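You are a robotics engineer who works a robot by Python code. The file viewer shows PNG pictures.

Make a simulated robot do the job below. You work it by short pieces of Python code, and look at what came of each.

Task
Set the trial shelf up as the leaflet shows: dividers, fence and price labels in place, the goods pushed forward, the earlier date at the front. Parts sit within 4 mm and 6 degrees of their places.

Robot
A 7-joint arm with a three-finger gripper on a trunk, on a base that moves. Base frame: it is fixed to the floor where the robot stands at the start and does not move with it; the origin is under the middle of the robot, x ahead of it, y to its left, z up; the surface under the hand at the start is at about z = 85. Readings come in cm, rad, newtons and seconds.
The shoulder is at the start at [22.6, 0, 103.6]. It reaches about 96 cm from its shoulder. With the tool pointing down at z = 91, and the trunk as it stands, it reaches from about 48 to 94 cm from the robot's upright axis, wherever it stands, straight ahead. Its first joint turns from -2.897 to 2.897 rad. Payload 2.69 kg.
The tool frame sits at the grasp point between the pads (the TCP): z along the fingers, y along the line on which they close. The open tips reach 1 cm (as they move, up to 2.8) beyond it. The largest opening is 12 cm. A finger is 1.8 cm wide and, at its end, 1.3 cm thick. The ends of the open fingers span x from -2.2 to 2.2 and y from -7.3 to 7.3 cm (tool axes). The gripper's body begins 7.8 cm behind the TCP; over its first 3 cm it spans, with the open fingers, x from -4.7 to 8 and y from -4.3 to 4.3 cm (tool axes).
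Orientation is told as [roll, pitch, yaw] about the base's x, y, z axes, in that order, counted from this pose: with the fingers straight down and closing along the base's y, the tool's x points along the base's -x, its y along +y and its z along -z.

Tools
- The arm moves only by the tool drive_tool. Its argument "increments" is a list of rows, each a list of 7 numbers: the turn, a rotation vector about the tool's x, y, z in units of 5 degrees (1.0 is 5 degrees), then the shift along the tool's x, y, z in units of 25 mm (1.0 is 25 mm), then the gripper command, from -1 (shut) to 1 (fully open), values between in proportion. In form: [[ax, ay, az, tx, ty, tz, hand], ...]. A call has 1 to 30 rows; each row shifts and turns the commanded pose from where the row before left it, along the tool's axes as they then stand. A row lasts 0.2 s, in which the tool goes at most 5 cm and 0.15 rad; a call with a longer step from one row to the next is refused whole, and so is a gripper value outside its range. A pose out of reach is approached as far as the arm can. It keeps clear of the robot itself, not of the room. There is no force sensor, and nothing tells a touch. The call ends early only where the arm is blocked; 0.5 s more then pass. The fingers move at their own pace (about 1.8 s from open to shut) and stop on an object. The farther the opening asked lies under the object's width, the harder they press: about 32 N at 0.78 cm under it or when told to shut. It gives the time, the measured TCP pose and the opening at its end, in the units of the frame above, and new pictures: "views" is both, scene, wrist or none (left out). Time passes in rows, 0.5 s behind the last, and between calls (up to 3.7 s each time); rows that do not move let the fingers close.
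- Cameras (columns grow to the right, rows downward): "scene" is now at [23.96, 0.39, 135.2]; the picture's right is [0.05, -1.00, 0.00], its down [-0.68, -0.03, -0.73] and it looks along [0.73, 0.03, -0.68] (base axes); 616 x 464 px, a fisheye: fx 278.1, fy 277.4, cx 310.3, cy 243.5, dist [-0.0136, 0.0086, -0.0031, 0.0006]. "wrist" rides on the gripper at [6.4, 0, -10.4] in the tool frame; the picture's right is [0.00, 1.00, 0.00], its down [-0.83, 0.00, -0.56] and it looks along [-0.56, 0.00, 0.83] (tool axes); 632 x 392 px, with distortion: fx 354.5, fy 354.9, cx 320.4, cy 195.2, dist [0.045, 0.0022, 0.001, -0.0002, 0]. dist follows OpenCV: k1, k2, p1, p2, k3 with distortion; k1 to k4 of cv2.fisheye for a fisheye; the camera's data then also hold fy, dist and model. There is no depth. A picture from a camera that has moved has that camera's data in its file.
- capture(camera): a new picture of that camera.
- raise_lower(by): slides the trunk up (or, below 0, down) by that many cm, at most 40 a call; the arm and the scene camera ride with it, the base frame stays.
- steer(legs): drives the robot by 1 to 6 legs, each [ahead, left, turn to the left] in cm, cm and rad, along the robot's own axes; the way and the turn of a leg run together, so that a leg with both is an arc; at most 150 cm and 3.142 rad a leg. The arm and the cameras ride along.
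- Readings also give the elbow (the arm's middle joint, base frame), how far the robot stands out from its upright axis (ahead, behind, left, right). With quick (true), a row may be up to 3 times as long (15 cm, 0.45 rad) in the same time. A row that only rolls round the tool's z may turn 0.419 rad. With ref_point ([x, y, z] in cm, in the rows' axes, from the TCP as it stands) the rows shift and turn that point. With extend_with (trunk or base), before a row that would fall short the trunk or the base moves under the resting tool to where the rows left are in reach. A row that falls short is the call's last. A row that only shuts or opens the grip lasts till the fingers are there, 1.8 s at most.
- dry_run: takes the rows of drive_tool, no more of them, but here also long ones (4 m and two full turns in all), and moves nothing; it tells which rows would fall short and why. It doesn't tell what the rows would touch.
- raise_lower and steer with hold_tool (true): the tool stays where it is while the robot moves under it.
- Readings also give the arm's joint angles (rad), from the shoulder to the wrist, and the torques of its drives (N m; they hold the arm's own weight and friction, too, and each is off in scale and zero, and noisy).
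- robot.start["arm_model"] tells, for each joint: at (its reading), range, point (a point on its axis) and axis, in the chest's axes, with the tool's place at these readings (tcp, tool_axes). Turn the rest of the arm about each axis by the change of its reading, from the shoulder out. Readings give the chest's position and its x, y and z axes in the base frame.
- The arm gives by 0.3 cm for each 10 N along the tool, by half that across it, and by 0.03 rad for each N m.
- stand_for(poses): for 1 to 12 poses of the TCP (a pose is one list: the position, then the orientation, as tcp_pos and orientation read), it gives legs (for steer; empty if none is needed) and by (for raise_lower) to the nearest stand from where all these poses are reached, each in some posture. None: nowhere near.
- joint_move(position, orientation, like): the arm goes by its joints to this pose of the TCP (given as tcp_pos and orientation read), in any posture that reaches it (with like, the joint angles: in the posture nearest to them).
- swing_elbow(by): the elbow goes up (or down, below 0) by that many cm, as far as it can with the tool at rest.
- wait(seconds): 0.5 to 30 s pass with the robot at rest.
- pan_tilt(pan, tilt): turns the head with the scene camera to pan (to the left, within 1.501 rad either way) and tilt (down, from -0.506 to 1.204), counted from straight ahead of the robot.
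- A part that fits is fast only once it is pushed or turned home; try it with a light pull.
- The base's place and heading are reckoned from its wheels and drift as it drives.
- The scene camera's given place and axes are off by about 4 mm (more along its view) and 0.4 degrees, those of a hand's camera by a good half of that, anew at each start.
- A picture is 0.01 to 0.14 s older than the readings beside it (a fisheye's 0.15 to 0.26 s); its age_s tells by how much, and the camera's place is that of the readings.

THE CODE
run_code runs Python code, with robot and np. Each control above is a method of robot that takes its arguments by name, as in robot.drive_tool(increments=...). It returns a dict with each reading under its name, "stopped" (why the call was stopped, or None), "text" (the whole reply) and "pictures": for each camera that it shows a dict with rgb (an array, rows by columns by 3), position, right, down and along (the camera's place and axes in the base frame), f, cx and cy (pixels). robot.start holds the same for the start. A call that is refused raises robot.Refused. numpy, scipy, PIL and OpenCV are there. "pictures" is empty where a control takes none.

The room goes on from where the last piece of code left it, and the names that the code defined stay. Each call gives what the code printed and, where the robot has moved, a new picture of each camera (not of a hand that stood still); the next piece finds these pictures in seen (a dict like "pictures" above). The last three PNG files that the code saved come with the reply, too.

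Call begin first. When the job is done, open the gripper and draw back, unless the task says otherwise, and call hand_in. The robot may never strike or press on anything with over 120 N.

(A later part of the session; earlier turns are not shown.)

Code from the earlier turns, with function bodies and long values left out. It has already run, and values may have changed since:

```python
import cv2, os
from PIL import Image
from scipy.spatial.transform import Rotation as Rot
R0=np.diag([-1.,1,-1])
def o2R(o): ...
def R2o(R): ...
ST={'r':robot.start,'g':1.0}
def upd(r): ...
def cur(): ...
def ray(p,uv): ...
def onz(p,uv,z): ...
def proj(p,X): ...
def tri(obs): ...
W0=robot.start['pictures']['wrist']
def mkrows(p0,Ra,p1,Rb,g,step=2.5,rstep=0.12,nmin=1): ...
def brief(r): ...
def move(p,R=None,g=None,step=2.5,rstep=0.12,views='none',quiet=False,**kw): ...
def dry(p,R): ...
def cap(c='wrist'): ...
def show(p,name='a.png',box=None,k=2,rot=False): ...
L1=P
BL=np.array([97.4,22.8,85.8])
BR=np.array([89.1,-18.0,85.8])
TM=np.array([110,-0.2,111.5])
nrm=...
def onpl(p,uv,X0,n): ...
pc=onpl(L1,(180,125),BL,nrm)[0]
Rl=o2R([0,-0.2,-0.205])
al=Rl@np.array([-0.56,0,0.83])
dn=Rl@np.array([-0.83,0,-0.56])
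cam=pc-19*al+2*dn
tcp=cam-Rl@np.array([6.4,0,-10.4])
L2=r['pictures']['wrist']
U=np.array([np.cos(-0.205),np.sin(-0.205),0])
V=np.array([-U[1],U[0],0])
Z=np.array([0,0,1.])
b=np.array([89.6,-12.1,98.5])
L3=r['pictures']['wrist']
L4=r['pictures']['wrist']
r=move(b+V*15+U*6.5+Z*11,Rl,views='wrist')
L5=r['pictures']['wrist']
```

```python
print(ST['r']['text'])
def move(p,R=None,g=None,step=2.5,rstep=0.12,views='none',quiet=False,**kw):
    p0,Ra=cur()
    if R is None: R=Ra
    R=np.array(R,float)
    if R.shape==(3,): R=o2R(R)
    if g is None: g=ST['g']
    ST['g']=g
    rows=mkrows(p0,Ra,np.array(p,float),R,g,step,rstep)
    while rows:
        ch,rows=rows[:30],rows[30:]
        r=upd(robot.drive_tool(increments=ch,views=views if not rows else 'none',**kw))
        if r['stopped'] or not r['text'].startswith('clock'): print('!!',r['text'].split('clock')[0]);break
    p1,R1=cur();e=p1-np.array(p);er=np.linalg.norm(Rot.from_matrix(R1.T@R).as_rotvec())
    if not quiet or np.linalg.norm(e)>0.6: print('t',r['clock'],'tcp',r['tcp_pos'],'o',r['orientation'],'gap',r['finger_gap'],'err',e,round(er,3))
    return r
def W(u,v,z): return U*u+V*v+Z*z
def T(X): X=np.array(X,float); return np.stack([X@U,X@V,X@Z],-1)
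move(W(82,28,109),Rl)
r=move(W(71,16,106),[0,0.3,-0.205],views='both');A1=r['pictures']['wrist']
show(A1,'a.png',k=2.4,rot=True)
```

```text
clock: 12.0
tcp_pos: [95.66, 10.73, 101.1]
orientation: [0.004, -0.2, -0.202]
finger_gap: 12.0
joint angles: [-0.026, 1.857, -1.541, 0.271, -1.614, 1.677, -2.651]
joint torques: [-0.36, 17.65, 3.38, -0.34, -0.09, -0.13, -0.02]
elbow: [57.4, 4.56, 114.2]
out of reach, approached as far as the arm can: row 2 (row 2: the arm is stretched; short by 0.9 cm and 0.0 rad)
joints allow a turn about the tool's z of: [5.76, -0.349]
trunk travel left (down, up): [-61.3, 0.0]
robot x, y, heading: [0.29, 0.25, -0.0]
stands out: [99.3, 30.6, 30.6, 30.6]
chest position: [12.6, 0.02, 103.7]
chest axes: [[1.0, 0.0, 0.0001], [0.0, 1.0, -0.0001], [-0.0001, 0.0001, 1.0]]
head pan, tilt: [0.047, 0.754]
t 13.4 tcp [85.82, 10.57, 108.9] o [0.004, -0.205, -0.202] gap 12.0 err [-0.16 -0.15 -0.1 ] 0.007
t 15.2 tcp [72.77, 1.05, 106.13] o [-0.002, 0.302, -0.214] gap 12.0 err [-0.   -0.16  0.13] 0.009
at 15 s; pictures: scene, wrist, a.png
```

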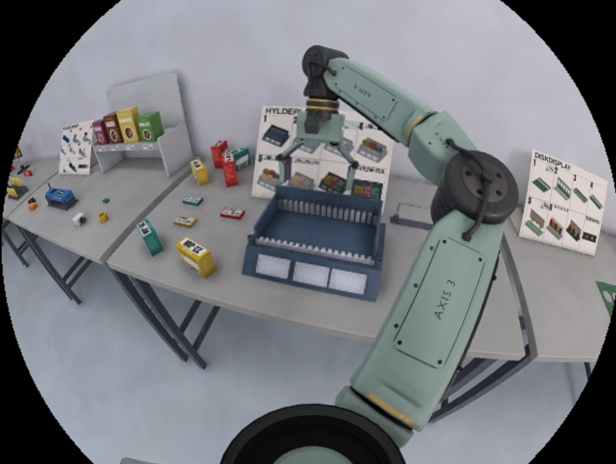

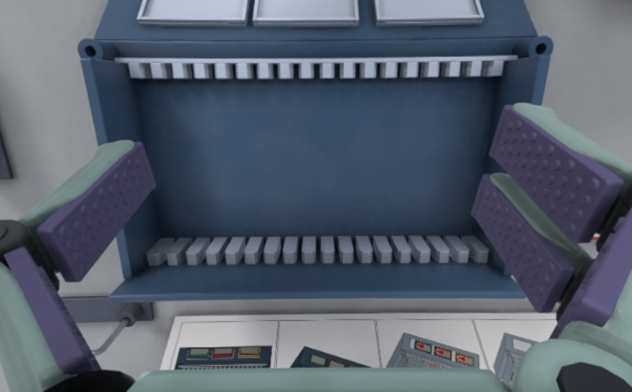

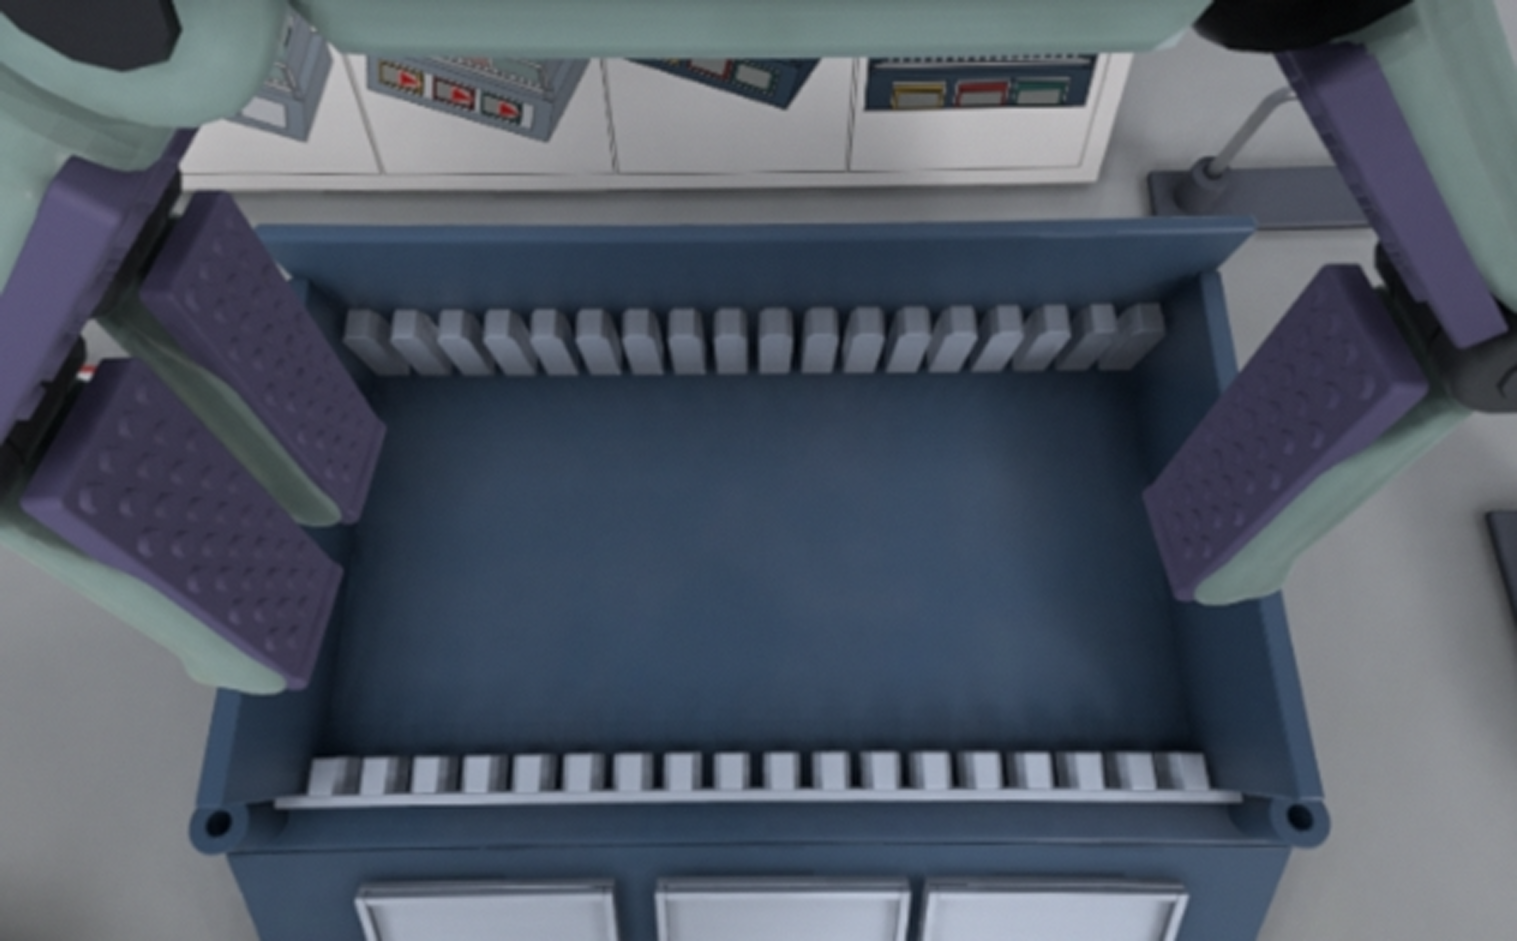

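```python
def move(p,R=None,g=None,step=2.5,rstep=0.12,views='none',quiet=False,**kw):
    p0,Ra=cur()
    if R is None: R=Ra
    R=np.array(R,float)
    if R.shape==(3,): R=o2R(R)
    if g is None: g=ST['g']
    ST['g']=g
    rows=mkrows(p0,Ra,np.array(p,float),R,g,step,rstep)
    while rows:
        ch,rows=rows[:30],rows[30:]
        r=upd(robot.drive_tool(increments=ch,views=views if not rows else 'none',**kw))
        w=warn(r)
        if w: break
    p1,R1=cur();e=p1-np.array(p);er=np.linalg.norm(Rot.from_matrix(R1.T@R).as_rotvec())
    if not quiet or np.linalg.norm(e)>0.6: print('t',r['clock'],'tcp',r['tcp_pos'],'o',r['orientation'],'gap',r['finger_gap'],'err',e,round(er,3))
    return r
KN=('clock','tcp_pos','orientation','finger_gap','joint angles','joint torques','elbow','trunk travel','robot x','stands out','chest ','head pan','joints allow')
def warn(r):
    w=[l for l in r['text'].split('\n') if l.strip() and not l.startswith(KN)]
    bad=r['stopped'] or any('out of reach' in l for l in w)
    if bad: print('!!',r['stopped'],w)
    return bad
def gray(p): return cv2.cvtColor(p['rgb'],cv2.COLOR_RGB2GRAY).astype(np.float32)
def shift(a,b,box):
    A=gray(a)[box[1]:box[3],box[0]:box[2]];B=gray(b)[box[1]:box[3],box[0]:box[2]]
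    M=np.eye(2,3,dtype=np.float32)
    _,M=cv2.findTransformECC(A,B,M,cv2.MOTION_TRANSLATION)
    return M[:,2]
for i in range(8):
    rows=[[0,0,0,0,0,0,1]] if i<4 else [[0,0,0,0,0.8,0,1],[0,0,0,0,0,0,1],[0,0,0,0,-0.8,0,1]]
    r=upd(robot.drive_tool(increments=rows,views='wrist'));p=r['pictures']['wrist']
    print(r['tcp_pos'],r['orientation'],p['position'],r['joint angles'],shift(A1,p,(60,10,570,100)))
print(r['text'])
```

```text
[72.78, 1.07, 106.16] [-0.001, 0.302, -0.213] [ 69.75   1.82 117.91] [0.695, 1.984, -1.424, 1.26, -0.962, 2.014, -2.201] [0.85 3.13]
[72.8, 1.08, 106.14] [-0.003, 0.302, -0.213] [ 69.77   1.83 117.89] [0.695, 1.984, -1.426, 1.26, -0.962, 2.014, -2.201] [1.03 3.  ]
[72.81, 1.08, 106.14] [-0.003, 0.302, -0.213] [ 69.78   1.83 117.89] [0.695, 1.984, -1.424, 1.26, -0.962, 2.014, -2.201] [0.89 2.86]
[72.81, 1.08, 106.14] [-0.003, 0.302, -0.213] [ 69.77   1.83 117.89] [0.695, 1.984, -1.424, 1.26, -0.962, 2.014, -2.201] [0.89 2.84]
[72.92, 1.07, 106.18] [-0.001, 0.302, -0.213] [ 69.89   1.67 117.94] [0.695, 1.99, -1.435, 1.255, -0.955, 2.011, -2.21] [1.13 1.7 ]
[72.84, 1.25, 106.16] [-0.001, 0.302, -0.213] [ 69.82   1.87 117.86] [0.695, 1.986, -1.428, 1.258, -0.96, 2.012, -2.204] [0.51 1.98]
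[72.88, 1.17, 106.17] [-0.001, 0.302, -0.213] [ 69.79   1.83 117.84] [0.693, 1.983, -1.421, 1.257, -0.965, 2.018, -2.201] [0.75 2.92]
[72.83, 1.13, 106.21] [-0.001, 0.302, -0.213] [ 69.76   1.78 117.79] [0.696, 1.991, -1.431, 1.257, -0.955, 2.011, -2.208] [1.4  2.25]
clock: 20.6
tcp_pos: [72.83, 1.13, 106.21]
orientation: [-0.001, 0.302, -0.213]
finger_gap: 12.0
joint angles: [0.696, 1.991, -1.431, 1.257, -0.955, 2.011, -2.208]
joint torques: [-0.6, 12.66, 9.17, -2.39, 0.42, 0.31, -0.08]
elbow: [49.64, -18.22, 118.36]
joints allow a turn about the tool's z of: [5.236, -0.698]
trunk travel left (down, up): [-61.3, 0.0]
robot x, y, heading: [0.29, 0.25, -0.0]
stands out: [85.6, 30.6, 30.6, 30.6]
chest position: [12.5, -0.0, 103.37]
chest axes: [[1.0, 0.0, 0.0], [0.0, 1.0, 0.0], [0.0, 0.0, 1.0]]
head pan, tilt: [0.047, 0.754]
at 21 s; pictures: scene, wrist
```

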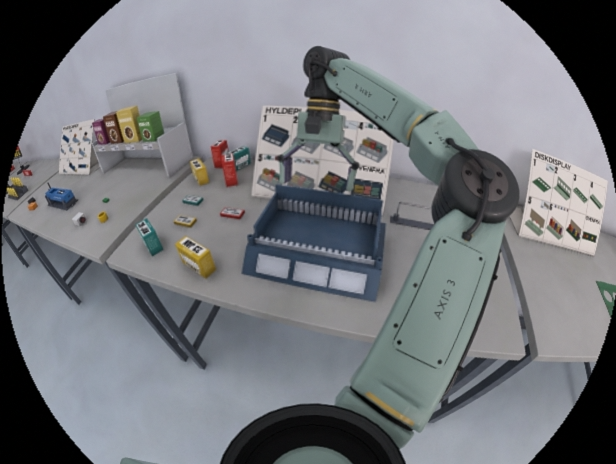

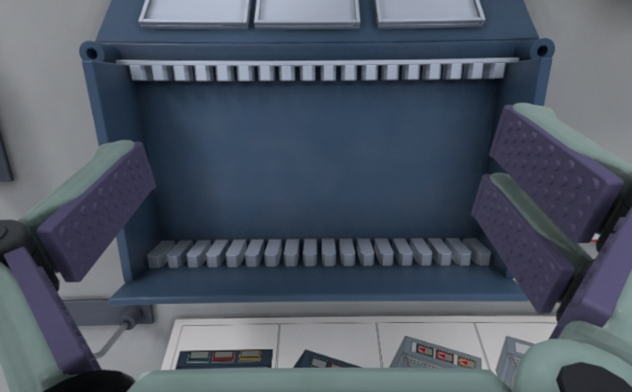

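```python
move([62,0,113],[0,0,0])
d=W(9,4,0)-np.array([0.29,0.25,0]);print(d)
r=upd(robot.steer(legs=[[0,0,-0.205],[float(d@U),float(d@V),0]]));print(r['text'])
```

```text
t 22.2 tcp [61.94, 0.07, 112.99] o [-0.006, -0.004, 0.004] gap 12.0 err [-0.06  0.07 -0.01] 0.008
[9.34 1.83 0.  ]
clock: 24.3
tcp_pos: [69.91, -11.03, 112.99]
orientation: [-0.004, 0.001, -0.205]
finger_gap: 12.0
joint angles: [1.065, 2.084, -1.061, 1.759, -0.937, 1.906, -2.204]
joint torques: [-0.46, 8.59, 8.66, -3.58, 0.0, 0.05, -0.07]
elbow: [43.09, -30.99, 123.01]
trunk travel left (down, up): [-61.4, -0.1]
robot x, y, heading: [8.85, 1.93, -0.208]
stands out: [67.1, 30.6, 30.6, 32.4]
chest position: [21.58, -0.74, 103.57]
chest axes: [[0.9785, -0.2062, -0.0005], [0.2062, 0.9785, -0.0001], [0.0005, 0.0, 1.0]]
head pan, tilt: [0.047, 0.754]
at 24 s; pictures: scene, wrist
```

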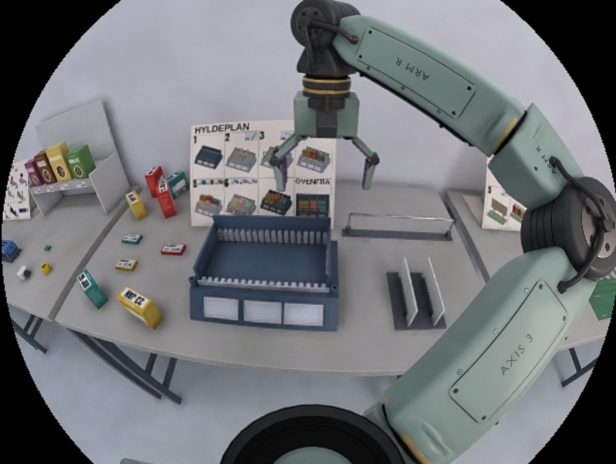

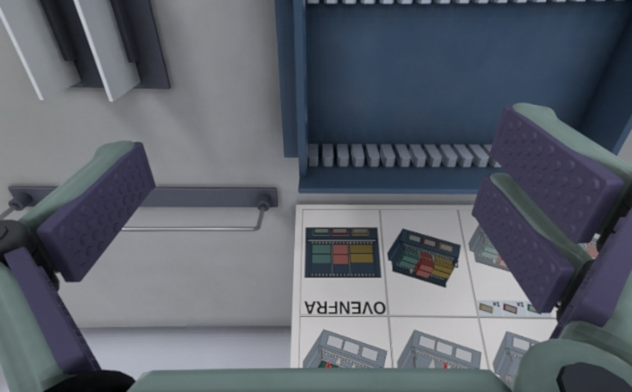

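```python
Y0=-0.205
CAMT=np.array([6.4,0,-10.4]);ALT=np.array([-0.56,0,0.83]);ALT/=np.linalg.norm(ALT)
def TR(roll=0,pitch=0,yaw=0):
    return Rot.from_euler('z',Y0).as_matrix()@Rot.from_euler('xyz',[roll,pitch,yaw]).as_matrix()@R0
def lookpose(X,R,d): return X-d*(R@ALT)-R@CAMT
PICS={}
def snap(name,both=False,w=0.8):
    r=upd(robot.wait(seconds=w))
    p=cap('wrist');p['tcp']=np.array(r['tcp_pos']);p['R']=o2R(r['orientation']);p['gap']=r['finger_gap']
    PICS[name]=p
    if both: PICS[name+'_s']=cap('scene')
    return p
views=[((75,16,90),(0,0,0),32),((72,16,90),(0,0.4,0),30),((75,16,90),(0,0,0.6),33),((75,16,90),(0,0,-0.6),33),((75,16,90),(0,0.2,-1.3),33),((76,16,90),(0,0.45,-1.57),34),((88,16,90),(0,0.3,-0.8),33),((88,16,90),(0,0.25,0),30),((88,16,90),(0,0.2,0.7),33),((85,16,90),(0,-0.25,0),36)]
for i,(X,o,d) in enumerate(views):
    R=TR(*o);t=lookpose(W(*X),R,d);print(i,T(t))
```

```text
0 [ 63.5   16.   106.13]
1 [ 68.07  16.   107.37]
2 [ 65.05   9.19 106.96]
3 [ 65.05  22.81 106.96]
4 [ 72.74  24.14 109.01]
5 [ 76.    19.62 111.5 ]
6 [ 83.47  20.67 109.76]
7 [ 81.52  16.   106.59]
8 [ 81.54  10.56 109.01]
9 [ 66.88  16.   105.44]
at 24 s; pictures: none, as the robot has not moved
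```

```python
order=[0,1,2,3,4,5,6,7,8,9]
for i in order:
    X,o,d=views[i]
    R=TR(*o);t=lookpose(W(*X),R,d)
    r=move(t,R)
    snap('c%d'%i)
def mosaic(names,name='a.png',cols=3,k=1):
    ims=[PICS[n]['rgb'] if isinstance(n,str) else n for n in names]
    while len(ims)%cols: ims.append(np.zeros_like(ims[0]))
    M=np.vstack([np.hstack(ims[i:i+cols]) for i in range(0,len(ims),cols)])
    if k!=1: M=cv2.resize(M,None,fx=k,fy=k,interpolation=cv2.INTER_CUBIC)
    Image.fromarray(M).save(name)
mosaic(['c%d'%i for i in range(10)])
```

```text
t 26.8 tcp [65.45, 2.9, 106.08] o [-0.001, 0.0, -0.205] gap 12.0 err [ 0.02  0.16 -0.05] 0.001
t 28.8 tcp [69.95, 1.94, 107.38] o [-0.006, 0.405, -0.203] gap 12.0 err [0.04 0.13 0.01] 0.009
t 31.3 tcp [65.44, -4.4, 106.87] o [-0.001, 0.0, 0.398] gap 12.0 err [-0.12 -0.16 -0.09] 0.003
t 34.9 tcp [68.3, 8.95, 107.14] o [-0.001, 0.003, -0.807] gap 12.0 err [-0.03 -0.14  0.18] 0.004
t 37.7 tcp [76.12, 9.07, 108.86] o [0.001, 0.195, -1.51] gap 12.0 err [-0.01  0.24 -0.15] 0.007
t 39.7 tcp [78.34, 3.7, 111.74] o [0.0, 0.456, -1.775] gap 12.0 err [-0.06 -0.04  0.24] 0.006
t 42.3 tcp [85.94, 3.1, 109.69] o [-0.002, 0.302, -1.004] gap 12.0 err [ 0.01 -0.14 -0.07] 0.003
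t 44.9 tcp [83.2, -0.81, 106.38] o [0.005, 0.257, -0.199] gap 12.0 err [ 0.13  0.12 -0.21] 0.01
t 47.3 tcp [81.7, -6.28, 109.05] o [-0.006, 0.198, 0.493] gap 12.0 err [-0.28 -0.02  0.04] 0.006
t 50.4 tcp [68.64, 1.8, 105.58] o [0.003, -0.246, -0.204] gap 12.0 err [-0.1  -0.25  0.14] 0.005
at 51 s; pictures: scene, wrist, a.png
```

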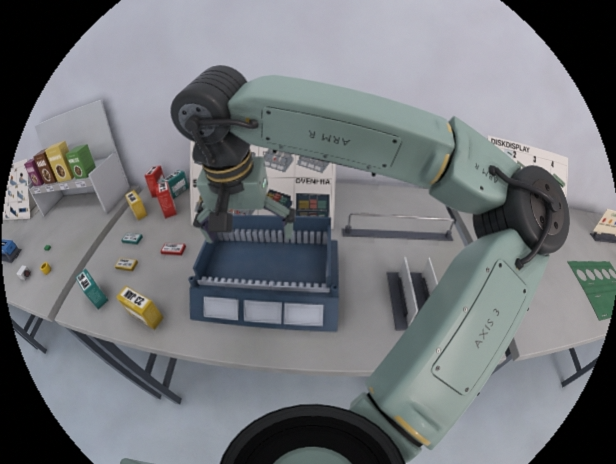

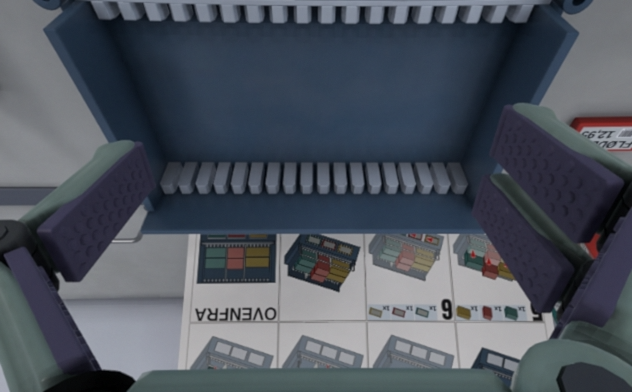

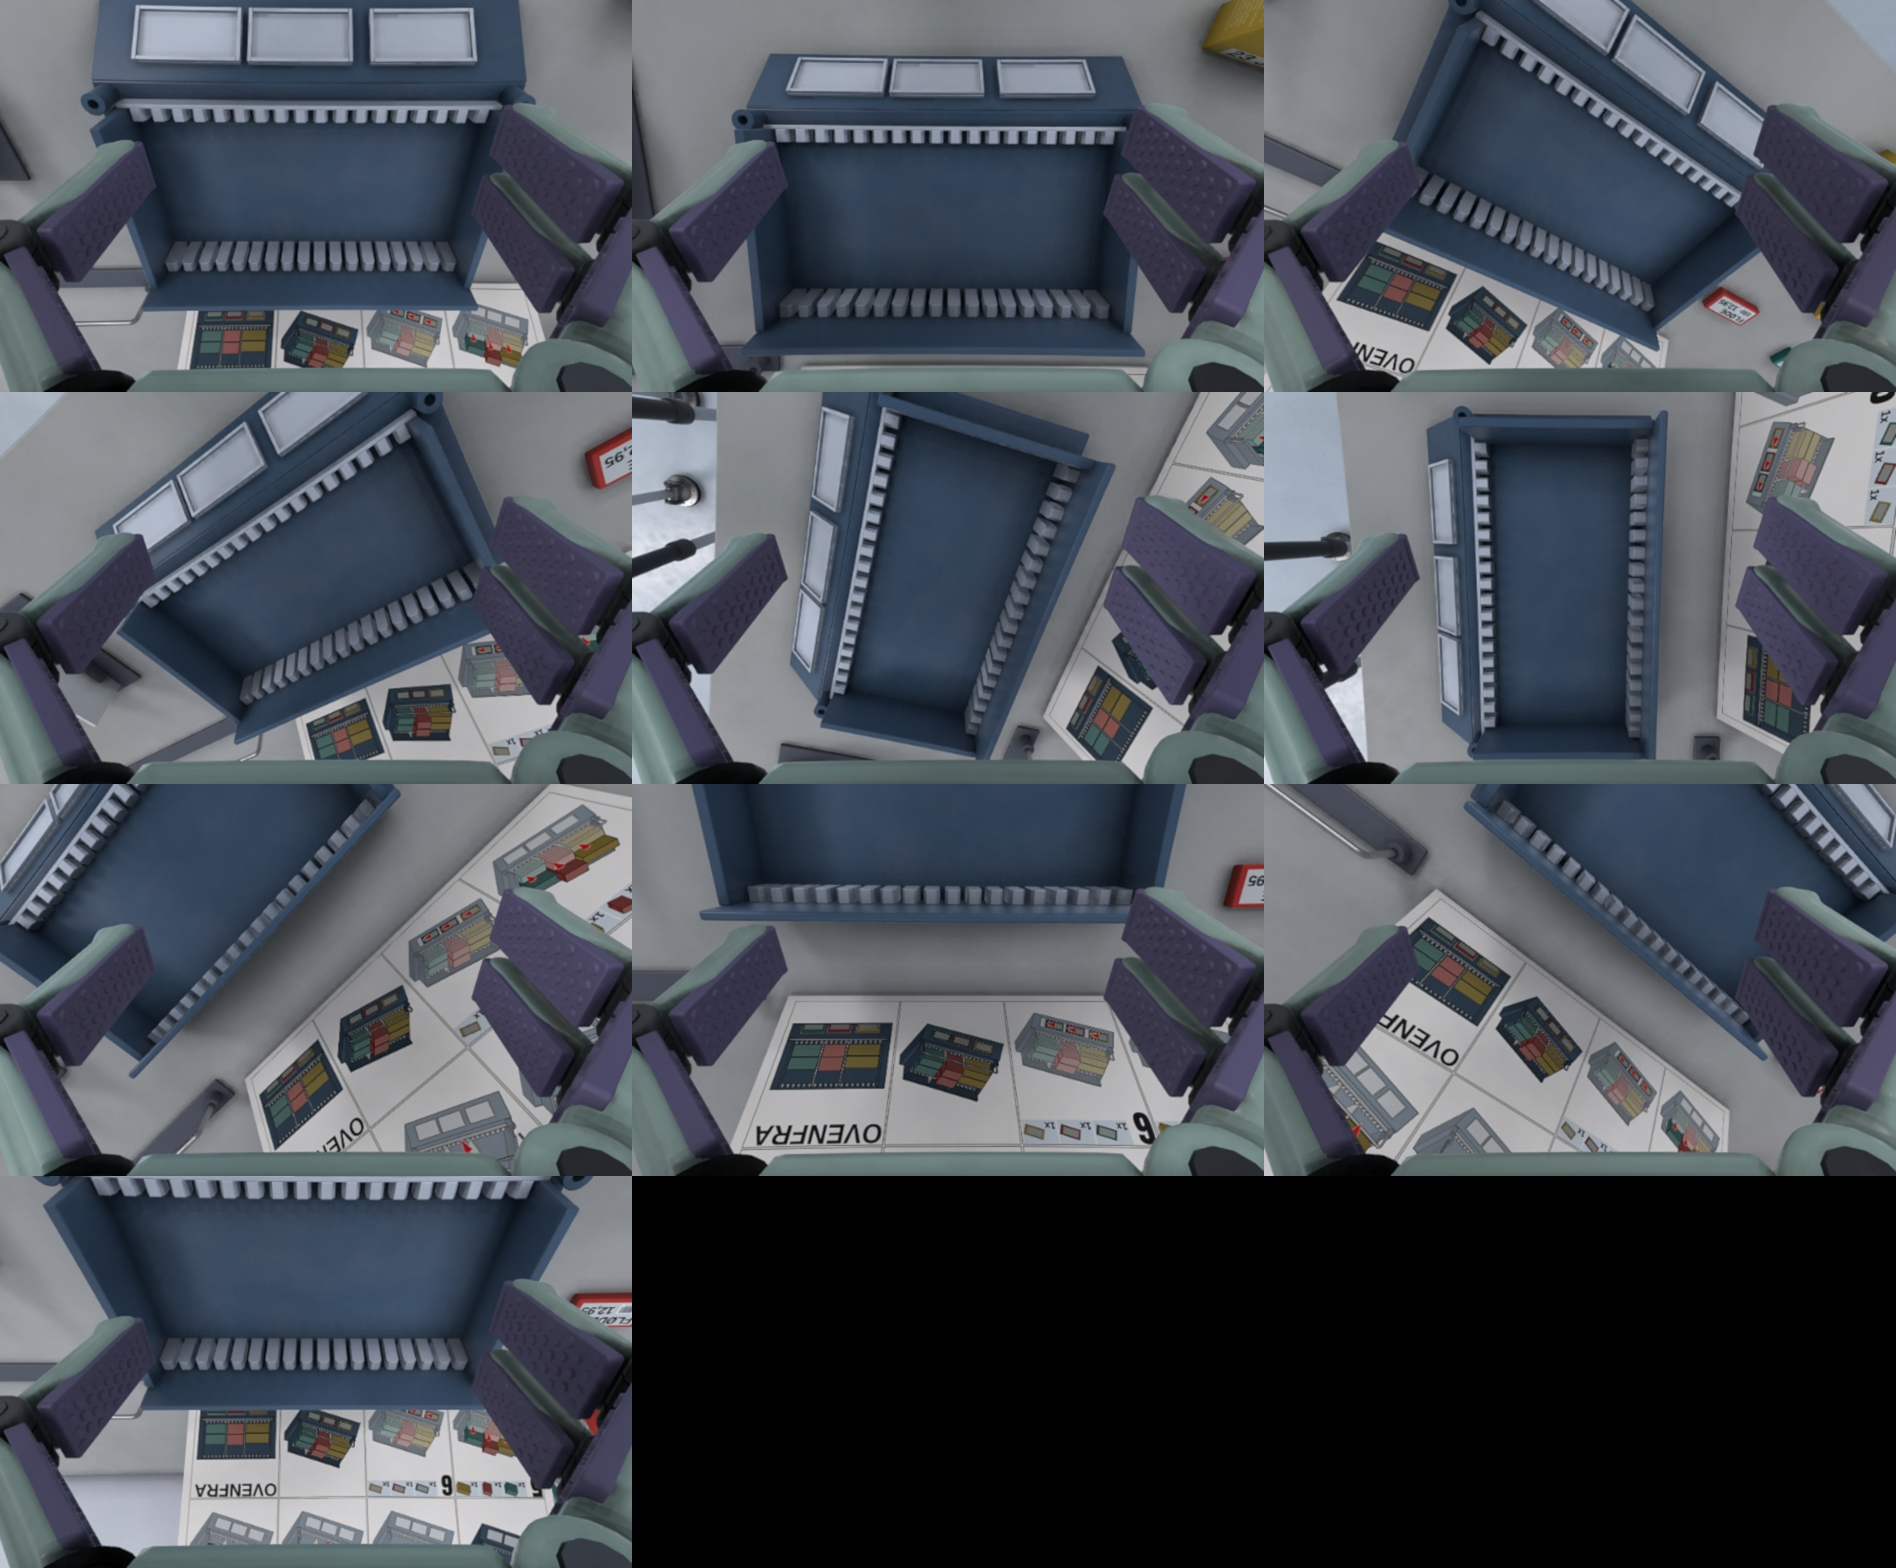

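```python
from scipy.optimize import least_squares
from scipy.ndimage import map_coordinates
GM=np.ones((392,632),np.uint8)*255
for poly in ([(0,212),(30,205),(100,138),(148,135),(162,188),(80,285),(110,365),(130,365),(505,362),(520,335),(535,312),(468,215),(480,172),(492,168),(486,150),(500,100),(550,102),(632,160),(632,392),(0,392)],):
    cv2.fillPoly(GM,[np.array(poly)],0)
names=['c%d'%i for i in range(10)]
# leaflet plane from a few points
a=tri([(PICS['c7'],(788-632,996-784)),(PICS['c6'],(246,1079-784)),(PICS['c8'],(1437-1264,890-784)),(PICS['c4'],(1044-632,717-392))]);print(T(a[0]),a[1])
b=tri([(PICS['c6'],(551,1)),(PICS['c8'],(1729-1264,1110-784))]);print(T(b[0]),b[1])
c=tri([(PICS['c7'],(882-632,1149-784)),(PICS['c8'],(1456-1264,1075-784)),(PICS['c9'],(278,1498-1176))]);print(T(c[0]),c[1])
O=a[0];e1=b[0]-O;e1/=np.linalg.norm(e1);e2=c[0]-O;e2-=e1*(e1@e2);e2/=np.linalg.norm(e2)
def rectify(p,O,e1,e2,w,h,res,mask=GM):
    gx,gy=np.meshgrid(np.arange(int(w/res))*res,np.arange(int(h/res))*res)
    X=O+gx[...,None]*e1+gy[...,None]*e2
    uv=proj(p,X.reshape(-1,3)).reshape(gx.shape+(2,)).astype(np.float32)
    im=cv2.remap(p['rgb'],uv[...,0],uv[...,1],cv2.INTER_CUBIC)
    m=cv2.remap(mask,uv[...,0],uv[...,1],cv2.INTER_NEAREST) if mask is not None else None
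    return im,m,uv
RC={n:rectify(PICS[n],O-e1-e2,e1,e2,44,24,0.07) for n in names}
mosaic([RC[n][0] for n in names])
```

```text
[91.31  0.2  84.99] [array([2.8, 0.1]), array([0.5, 1.6]), array([ 0.3, -1.1]), array([-1.1,  0.8])]
[91.05 42.46 84.99] [array([0.2, 0.5]), array([ 0.4, -0.2])]
[97.99 11.29 97.5 ] [array([ 1.5, -2. ]), array([-2.4, -1.5]), array([1. , 1.3])]
at 51 s; pictures: a.png
```

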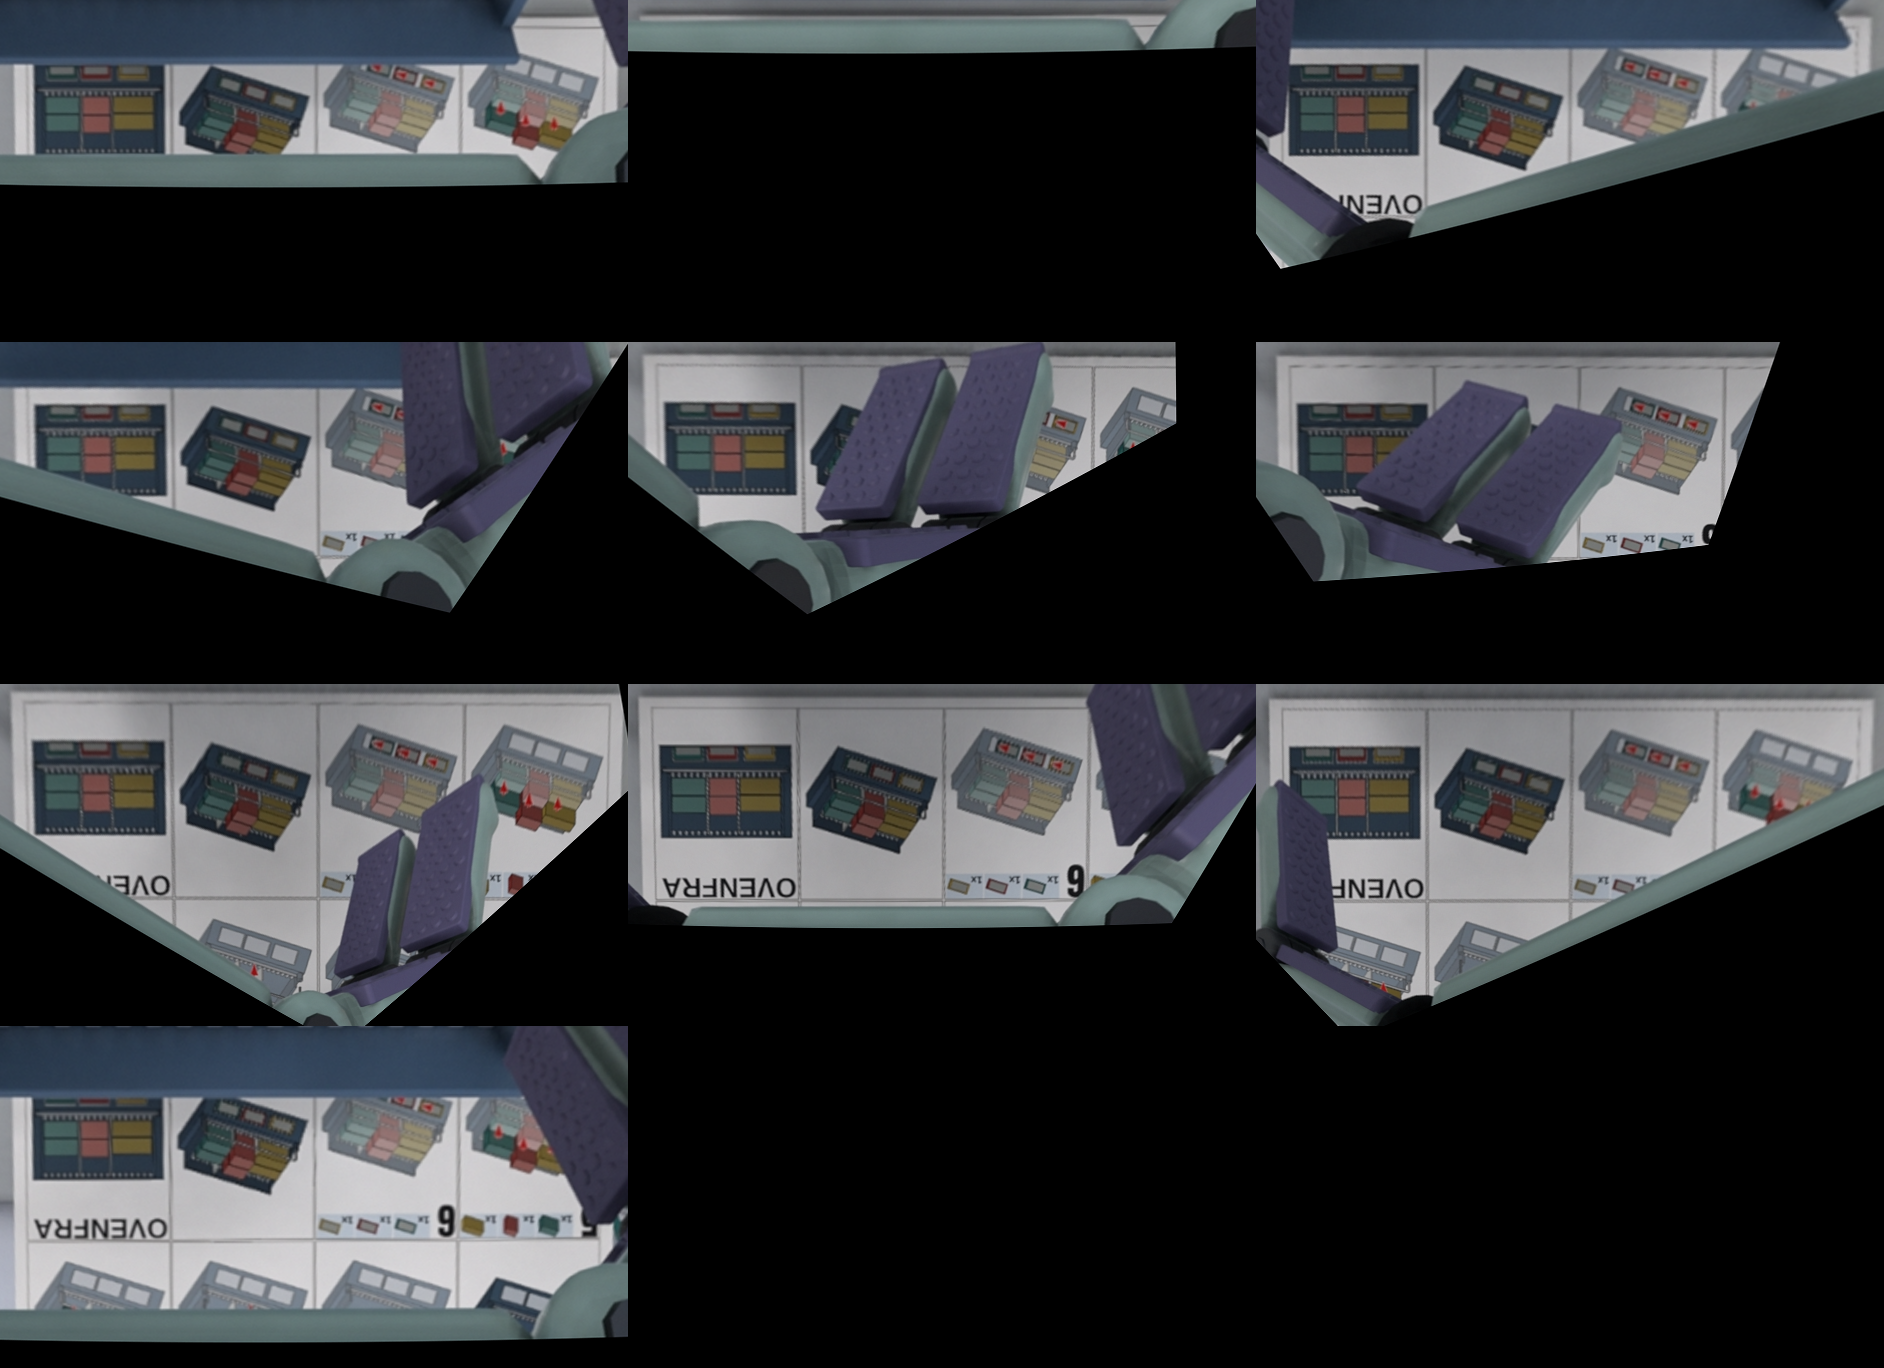

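```python
def tracks_on_plane(names,O,e1,e2,w,h,res=0.07,hw=14,sr=10,thr=0.9,maxn=40,mind=22):
    RCs={n:rectify(PICS[n],O,e1,e2,w,h,res) for n in names}
    G={n:cv2.GaussianBlur(cv2.cvtColor(RCs[n][0],cv2.COLOR_RGB2GRAY).astype(np.float32),(0,0),1.2) for n in names}
    Mk={n:cv2.erode(RCs[n][1],np.ones((2*hw+9,2*hw+9),np.uint8),borderValue=0) for n in names}
    out=[];used=[]
    for n in names:
        cs=cv2.goodFeaturesToTrack(G[n],maxn,0.05,mind,mask=Mk[n],blockSize=9)
        if cs is None: continue
        for c in cs[:,0].astype(int):
            if any(np.hypot(*(c-u))<mind for u in used): continue
            tp=G[n][c[1]-hw:c[1]+hw+1,c[0]-hw:c[0]+hw+1];tr={}
            for m in names:
                if not Mk[m][c[1],c[0]]: continue
                Gp=np.pad(G[m],sr,mode='edge')
                S=cv2.matchTemplate(Gp[c[1]-hw:c[1]+hw+1+2*sr,c[0]-hw:c[0]+hw+1+2*sr],tp,cv2.TM_CCOEFF_NORMED)
                j,i=np.unravel_index(S.argmax(),S.shape)
                if S[j,i]<thr or min(i,j)==0 or max(i,j)==2*sr: continue
                g=np.array([S[j,i+1]-S[j,i-1],S[j+1,i]-S[j-1,i]])/2
                hxy=(S[j+1,i+1]+S[j-1,i-1]-S[j+1,i-1]-S[j-1,i+1])/4
                H=np.array([[S[j,i+1]+S[j,i-1]-2*S[j,i],hxy],[hxy,S[j+1,i]+S[j-1,i]-2*S[j,i]]])
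                d=-np.linalg.solve(H,g)
                if np.abs(d).max()>1.2: continue
                q=(c+np.array([i,j])-sr+d)*res
                tr[m]=proj(PICS[m],O+q[0]*e1+q[1]*e2)[0]
            if len(tr)>=3: out.append(tr);used.append(c)
    return out
tr1=tracks_on_plane(['c7','c6','c8','c9','c0','c2','c3','c4','c5'],O-e1-e2,e1,e2,44,20)
print(len(tr1),{n:sum(n in t for t in tr1) for n in names})
P=PICS
f1=tri([(P['c0'],(134,6)),(P['c1'],(165,58))]);f2=tri([(P['c0'],(132,60)),(P['c1'],(155,93))]);f3=tri([(P['c0'],(476,62)),(P['c1'],(1096-632,95))])
for f in (f1,f2,f3): print(T(f[0]),f[1])
sR=tri([(P['c0'],(93,102)),(P['c1'],(108,119)),(P['c2'],(198,3)),(P['c4'],(188,319))]);print(T(sR[0]),sR[1])
sL=tri([(P['c3'],(430,8)),(P['c5'],(198,20))]);print(T(sL[0]),sL[1])
```

```text
49 {'c0': 24, 'c1': 0, 'c2': 29, 'c3': 25, 'c4': 16, 'c5': 14, 'c6': 41, 'c7': 40, 'c8': 45, 'c9': 32}
[60.4   2.62 86.86] [array([-0.4, -0.1]), array([0.4, 0.1])]
[63.51  2.67 89.51] [array([-0.3, -0. ]), array([0.3, 0.1])]
[63.48 27.53 89.48] [array([0.3, 0. ]), array([-0.3,  0. ])]
[65.68  0.59 92.2 ] [array([0., 0.]), array([4.4, 0.9]), array([ 1. , -3.2]), array([0.4, 3.1])]
[65.85 30.77 92.3 ] [array([ 4.4, -1.4]), array([-0.4,  3.5])]
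at 51 s; pictures: none, as the robot has not moved
```

```python
ea=f3[0]-f2[0];ea/=np.linalg.norm(ea);eb=f2[0]-f1[0];eb-=ea*(ea@eb);eb/=np.linalg.norm(eb)
tr2=tracks_on_plane(['c0','c1','c2','c3','c4','c5','c6','c8'],f1[0]-2*ea-2*eb,ea,eb,29,8,thr=0.85,hw=10,sr=8)
print(len(tr2),{n:sum(n in t for t in tr2) for n in names})
def darkblob(p,uv,rad=6):
    g=cv2.GaussianBlur(gray(p),(0,0),0.7);x,y=int(round(uv[0])),int(round(uv[1]))
    yy,xx=np.mgrid[0:g.shape[0],0:g.shape[1]]
    m=np.hypot(xx-x,yy-y)<=rad
    lo=g[m].min();hi=np.percentile(g[np.abs(np.hypot(xx-x,yy-y)-rad-1)<1.5],60)
    w=np.clip((lo+0.6*(hi-lo)-g)/(0.3*(hi-lo)),0,1)*m
    return np.array([(w*xx).sum(),(w*yy).sum()])/w.sum()
tr3=[{'c0':darkblob(P['c0'],(93,102),7),'c1':darkblob(P['c1'],(108,119)),'c4':darkblob(P['c4'],(188,319),4)},{'c3':darkblob(P['c3'],(430,8),7),'c5':darkblob(P['c5'],(198,20),6)}]
print(tr3)
def camR(p): return np.stack([p['right'],p['down'],p['along']],1)
def withpose(p,C,Rc):
    q=dict(p);q['position']=C;q['right'],q['down'],q['along']=Rc.T;return q
def orth(M):
    u,s,vt=np.linalg.svd(M);return u@vt
RCT=orth(np.stack([[0,1,0],[-0.83,0,-0.56],[-0.56,0,0.83]],1))
for n in names:
    p=P[n];print(n,p['R'].T@(p['position']-p['tcp']),Rot.from_matrix(RCT.T@p['R'].T@orth(camR(p))).as_rotvec()*1000)
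```

```text
10 {'c0': 6, 'c1': 9, 'c2': 6, 'c3': 6, 'c4': 8, 'c5': 6, 'c6': 0, 'c7': 0, 'c8': 1, 'c9': 0}
[{'c0': array([ 92.76, 103.78]), 'c1': array([110.07, 119.43]), 'c4': array([188.95, 319.54])}, {'c3': array([429.42,   7.35]), 'c5': array([197.52,  22.35])}]
c0 [  6.43   0.01 -10.39] [ 2.72  4.41 -6.05]
c1 [  6.65  -0.16 -10.28] [ 4.31  2.95 -3.17]
c2 [  6.53   0.1  -10.37] [ 3.12  0.93 -5.11]
c3 [  6.57   0.06 -10.27] [ 2.41  2.29 -4.36]
c4 [  6.42  -0.15 -10.46] [ 4.65  4.61 -3.02]
c5 [  6.34   0.04 -10.11] [ 3.15  2.05 -3.95]
c6 [  6.4   -0.04 -10.26] [ 7.36  1.39 -4.03]
c7 [  6.49  -0.07 -10.42] [ 3.74  2.65 -1.99]
c8 [  6.46   0.03 -10.27] [ 5.79  3.91 -6.01]
c9 [  6.51  -0.01 -10.3 ] [ 3.75  2.91 -4.79]
at 51 s; pictures: none, as the robot has not moved
```

```python
from scipy.sparse import lil_matrix
rel_t=np.mean([P[n]['R'].T@(P[n]['position']-P[n]['tcp']) for n in names],0)
rel_R=orth(sum(P[n]['R'].T@orth(camR(P[n])) for n in names))
def toolpose(p):
    # fuse tool reading and camera reading
    R2=orth(camR(p))@rel_R.T;R=orth(p['R']+R2)
    t2=p['position']-R@rel_t
    return (p['tcp']+t2)/2,R
KW=np.array([[354.5,0,320.4],[0,354.9,195.2],[0,0,1]]);DW=np.array(W0['dist'])
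def projc(Xc):
    x=Xc[...,0]/Xc[...,2];y=Xc[...,1]/Xc[...,2];r2=x*x+y*y;k1,k2,p1,p2,k3=DW
    s=1+k1*r2+k2*r2*r2
    xd=x*s+2*p1*x*y+p2*(r2+2*x*x);yd=y*s+p1*(r2+2*y*y)+2*p2*x*y
    return np.stack([354.5*xd+320.4,354.9*yd+195.2],-1)
def ba(names,tracks,he0=np.zeros(6),fix_he=False,sp=0.06,sr=0.0015,spx=0.3):
    TP=[toolpose(P[n]) for n in names];nv=len(names)
    X0=np.array([tri([(P[n],t[n]) for n in t])[0] for t in tracks])
    vi=np.array([names.index(n) for t in tracks for n in t]);pi=np.array([i for i,t in enumerate(tracks) for n in t]);uv=np.array([t[n] for t in tracks for n in t],float)
    t0=np.array([a for a,b in TP]);Rr=np.array([b for a,b in TP])
    def unpack(x):
        he=he0 if fix_he else x[:6];d=x[6:6+6*nv].reshape(nv,6);X=x[6+6*nv:].reshape(-1,3)
        Rt=Rot.from_rotvec(d[:,3:]).as_matrix()@Rr;tt=t0+d[:,:3]
        C=tt+Rt@(CAMT+he[:3]);Rc=Rt@RCT@Rot.from_rotvec(he[3:]).as_matrix()
        return he,d,X,C,Rc
    def f(x):
        he,d,X,C,Rc=unpack(x)
        e=(projc(np.einsum('nij,ni->nj',Rc[vi],X[pi]-C[vi]))-uv)/spx
        nn=np.linalg.norm(e,axis=1,keepdims=True);e=e*np.sqrt(2*(np.sqrt(1+nn**2/4)-1)*4+1e-12)/(nn+1e-9)
        return np.r_[e.ravel(),(d/np.r_[[sp]*3,[sr]*3]).ravel(),x[:3]/0.3,x[3:6]/0.006]
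    s=least_squares(f,np.r_[he0,np.zeros(6*nv),X0.ravel()],x_scale=np.r_[np.tile([.1,.1,.1,.002,.002,.002],nv+1),np.ones(X0.size)*.1],max_nfev=40)
    he,d,X,C,Rc=unpack(s.x)
    e=projc(np.einsum('nij,ni->nj',Rc[vi],X[pi]-C[vi]))-uv
    cov=np.linalg.inv(s.jac.T@s.jac)
    return dict(he=he,d=d,X=X,C=C,Rc=Rc,e=e,sd=np.sqrt(np.diag(cov))[:6])
B=ba(names,tr1+tr2+tr3)
print(B['he'][:3],B['he'][3:]*1000,B['sd']*[1,1,1,1000,1000,1000]);print(B['d']*[1,1,1,1000,1000,1000]);print(np.percentile(np.linalg.norm(B['e'],axis=1),[50,80,95,100]));print(T(B['X'][-2:]),B['e'][-5:])
```

```text
[-0.06  0.06  0.07] [ 0.31  6.24 -2.29] [0.07 0.05 0.14 1.12 1.41 2.23]
[[ 0.02  0.01 -0.04 -0.18  0.96  0.57]
 [-0.04 -0.01 -0.04 -0.53  0.45 -0.46]
 [ 0.05  0.04  0.02 -0.56 -0.06  0.1 ]
 [-0.01  0.02 -0.01  0.77  1.3  -0.61]
 [ 0.01  0.    0.06 -0.31  0.02 -0.27]
 [-0.03 -0.05 -0.03 -1.13  0.35 -0.88]
 [ 0.01  0.03 -0.01  0.13 -0.7   0.33]
 [ 0.01 -0.01  0.05  0.37 -0.66 -0.23]
 [-0.02 -0.08  0.02 -0.09 -0.77  1.98]
 [ 0.01  0.04 -0.01  1.39 -0.15  0.12]]
[0.08 0.13 0.28 6.67]
[[65.94  0.77 92.26]
 [66.01 30.54 92.26]] [[-0.12 -0.04]
 [ 0.16  0.15]
 [-0.1   0.03]
 [ 0.38 -0.06]
 [-0.18  0.6 ]]
at 51 s; pictures: none, as the robot has not moved
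```

```python
HE=B['he'].copy()
CT=CAMT+HE[:3];CR=RCT@Rot.from_rotvec(HE[3:]).as_matrix()
C={}
for i,n in enumerate(names): C[n]=withpose(P[n],B['C'][i],B['Rc'][i])
def cal(p):
    t,R=toolpose(p);return withpose(p,t+R@CT,R@CR)
def snap(name,both=False,w=0.8):
    r=upd(robot.wait(seconds=w))
    p=cap('wrist');p['tcp']=np.array(r['tcp_pos']);p['R']=o2R(r['orientation']);p['gap']=r['finger_gap']
    PICS[name]=p;C[name]=cal(p)
    if both: PICS[name+'_s']=cap('scene');C[name+'_s']=PICS[name+'_s']
    return C[name]
def crop(p,box,k=6,step=10,gamma=1.0,pts=None,lines=None):
    x0,y0,x1,y1=[int(v) for v in box]
    src=np.pad(p['rgb'],((100,100),(100,100),(0,0)))
    im=cv2.resize(src[y0+100:y1+100,x0+100:x1+100],None,fx=k,fy=k,interpolation=cv2.INTER_CUBIC)
    if gamma!=1: im=(255*(im/255.)**gamma).astype(np.uint8)
    im=np.ascontiguousarray(im)
    tf=lambda q:(int(round(((q[0]-x0+0.5)*k-0.5)*8)),int(round(((q[1]-y0+0.5)*k-0.5)*8)))
    if step:
        for x in range(-(-x0//step)*step,x1,step):
            X=int((x-x0+0.5)*k);cv2.line(im,(X,0),(X,8),(255,255,0),1);cv2.putText(im,str(x),(X-12,20),0,0.38,(255,255,0),1)
            for y in range(-(-y0//step)*step,y1,step): cv2.circle(im,(X,int((y-y0+0.5)*k)),1,(255,255,0),-1)
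        for y in range(-(-y0//step)*step,y1,step):
            Y=int((y-y0+0.5)*k);cv2.line(im,(0,Y),(8,Y),(255,255,0),1);cv2.putText(im,str(y),(10,Y+4),0,0.38,(255,255,0),1)
    if pts is not None:
        for q in proj(p,pts): cv2.circle(im,tf(q),20,(255,0,0),-1,cv2.LINE_AA,3)
    if lines is not None:
        for L in lines:
            col=(255,0,0)
            if isinstance(L,tuple): L,col=L
            L=np.array(L,float);L=np.vstack([np.linspace(L[i],L[i+1],6) for i in range(len(L)-1)])
            if ((L-p['position'])@p['along']).min()<1: continue
            q=proj(p,L)
            if np.abs(q).max()>5000: continue
            cv2.polylines(im,[np.array([tf(a) for a in q],np.int32)],False,col,1,cv2.LINE_AA,3)
    return im
def save(ims,name='a.png',cols=None):
    if not isinstance(ims,list): ims=[ims]
    cols=cols or len(ims);h=max(i.shape[0] for i in ims);w=max(i.shape[1] for i in ims)
    ims=[np.pad(i,((0,h-i.shape[0]+4),(0,w-i.shape[1]+4),(0,0))) for i in ims]
    while len(ims)%cols: ims.append(np.zeros_like(ims[0]))
    Image.fromarray(np.vstack([np.hstack(ims[i:i+cols]) for i in range(0,len(ims),cols)])).save(name)
sockR,sockL=B['X'][-2:]
SH={'o':np.r_[((sockR+sockL)/2)[:2],0],'yaw':np.arctan2(*(sockL-sockR)[[1,0]])-np.pi/2};print(SH)
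def SR(): return Rot.from_euler('z',SH['yaw']).as_matrix()
def S(a,b=None,z=None):
    X=np.array(a,float) if b is None else np.array([a,b,z],float)
    return SH['o']+X@SR().T
def Si(X): return (np.array(X,float)-SH['o'])@SR()
def SO(roll=0,pitch=0,yaw=0): return SR()@Rot.from_euler('xyz',[roll,pitch,yaw]).as_matrix()@R0
move(S(3,0,104),SO(0,0.3,0));snap('d0')
move(S(1,0,98.5),SO(0,0.3,0),step=1.5);snap('d1')
move(S(8,0,102),SO(0,0,0),step=1.5);snap('d2')
save(crop(C['d1'],(0,0,632,392),3,20,0.8),'a.png');save(crop(C['d2'],(0,0,632,392),3,20,0.8),'b.png')
```

```text
{'o': array([67.78,  1.89,  0.  ]), 'yaw': np.float64(-0.2072687830235389)}
t 52.7 tcp [70.73, 1.39, 104.0] o [0.001, 0.295, -0.209] gap 12.0 err [0.01 0.11 0.  ] 0.005
t 54.7 tcp [68.75, 1.51, 98.43] o [0.0, 0.3, -0.205] gap 12.0 err [-0.01 -0.18 -0.07] 0.002
t 57.1 tcp [75.63, 0.34, 101.94] o [0.004, 0.005, -0.207] gap 12.0 err [ 0.02  0.09 -0.06] 0.006
at 58 s; pictures: scene, wrist, a.png, b.png
```

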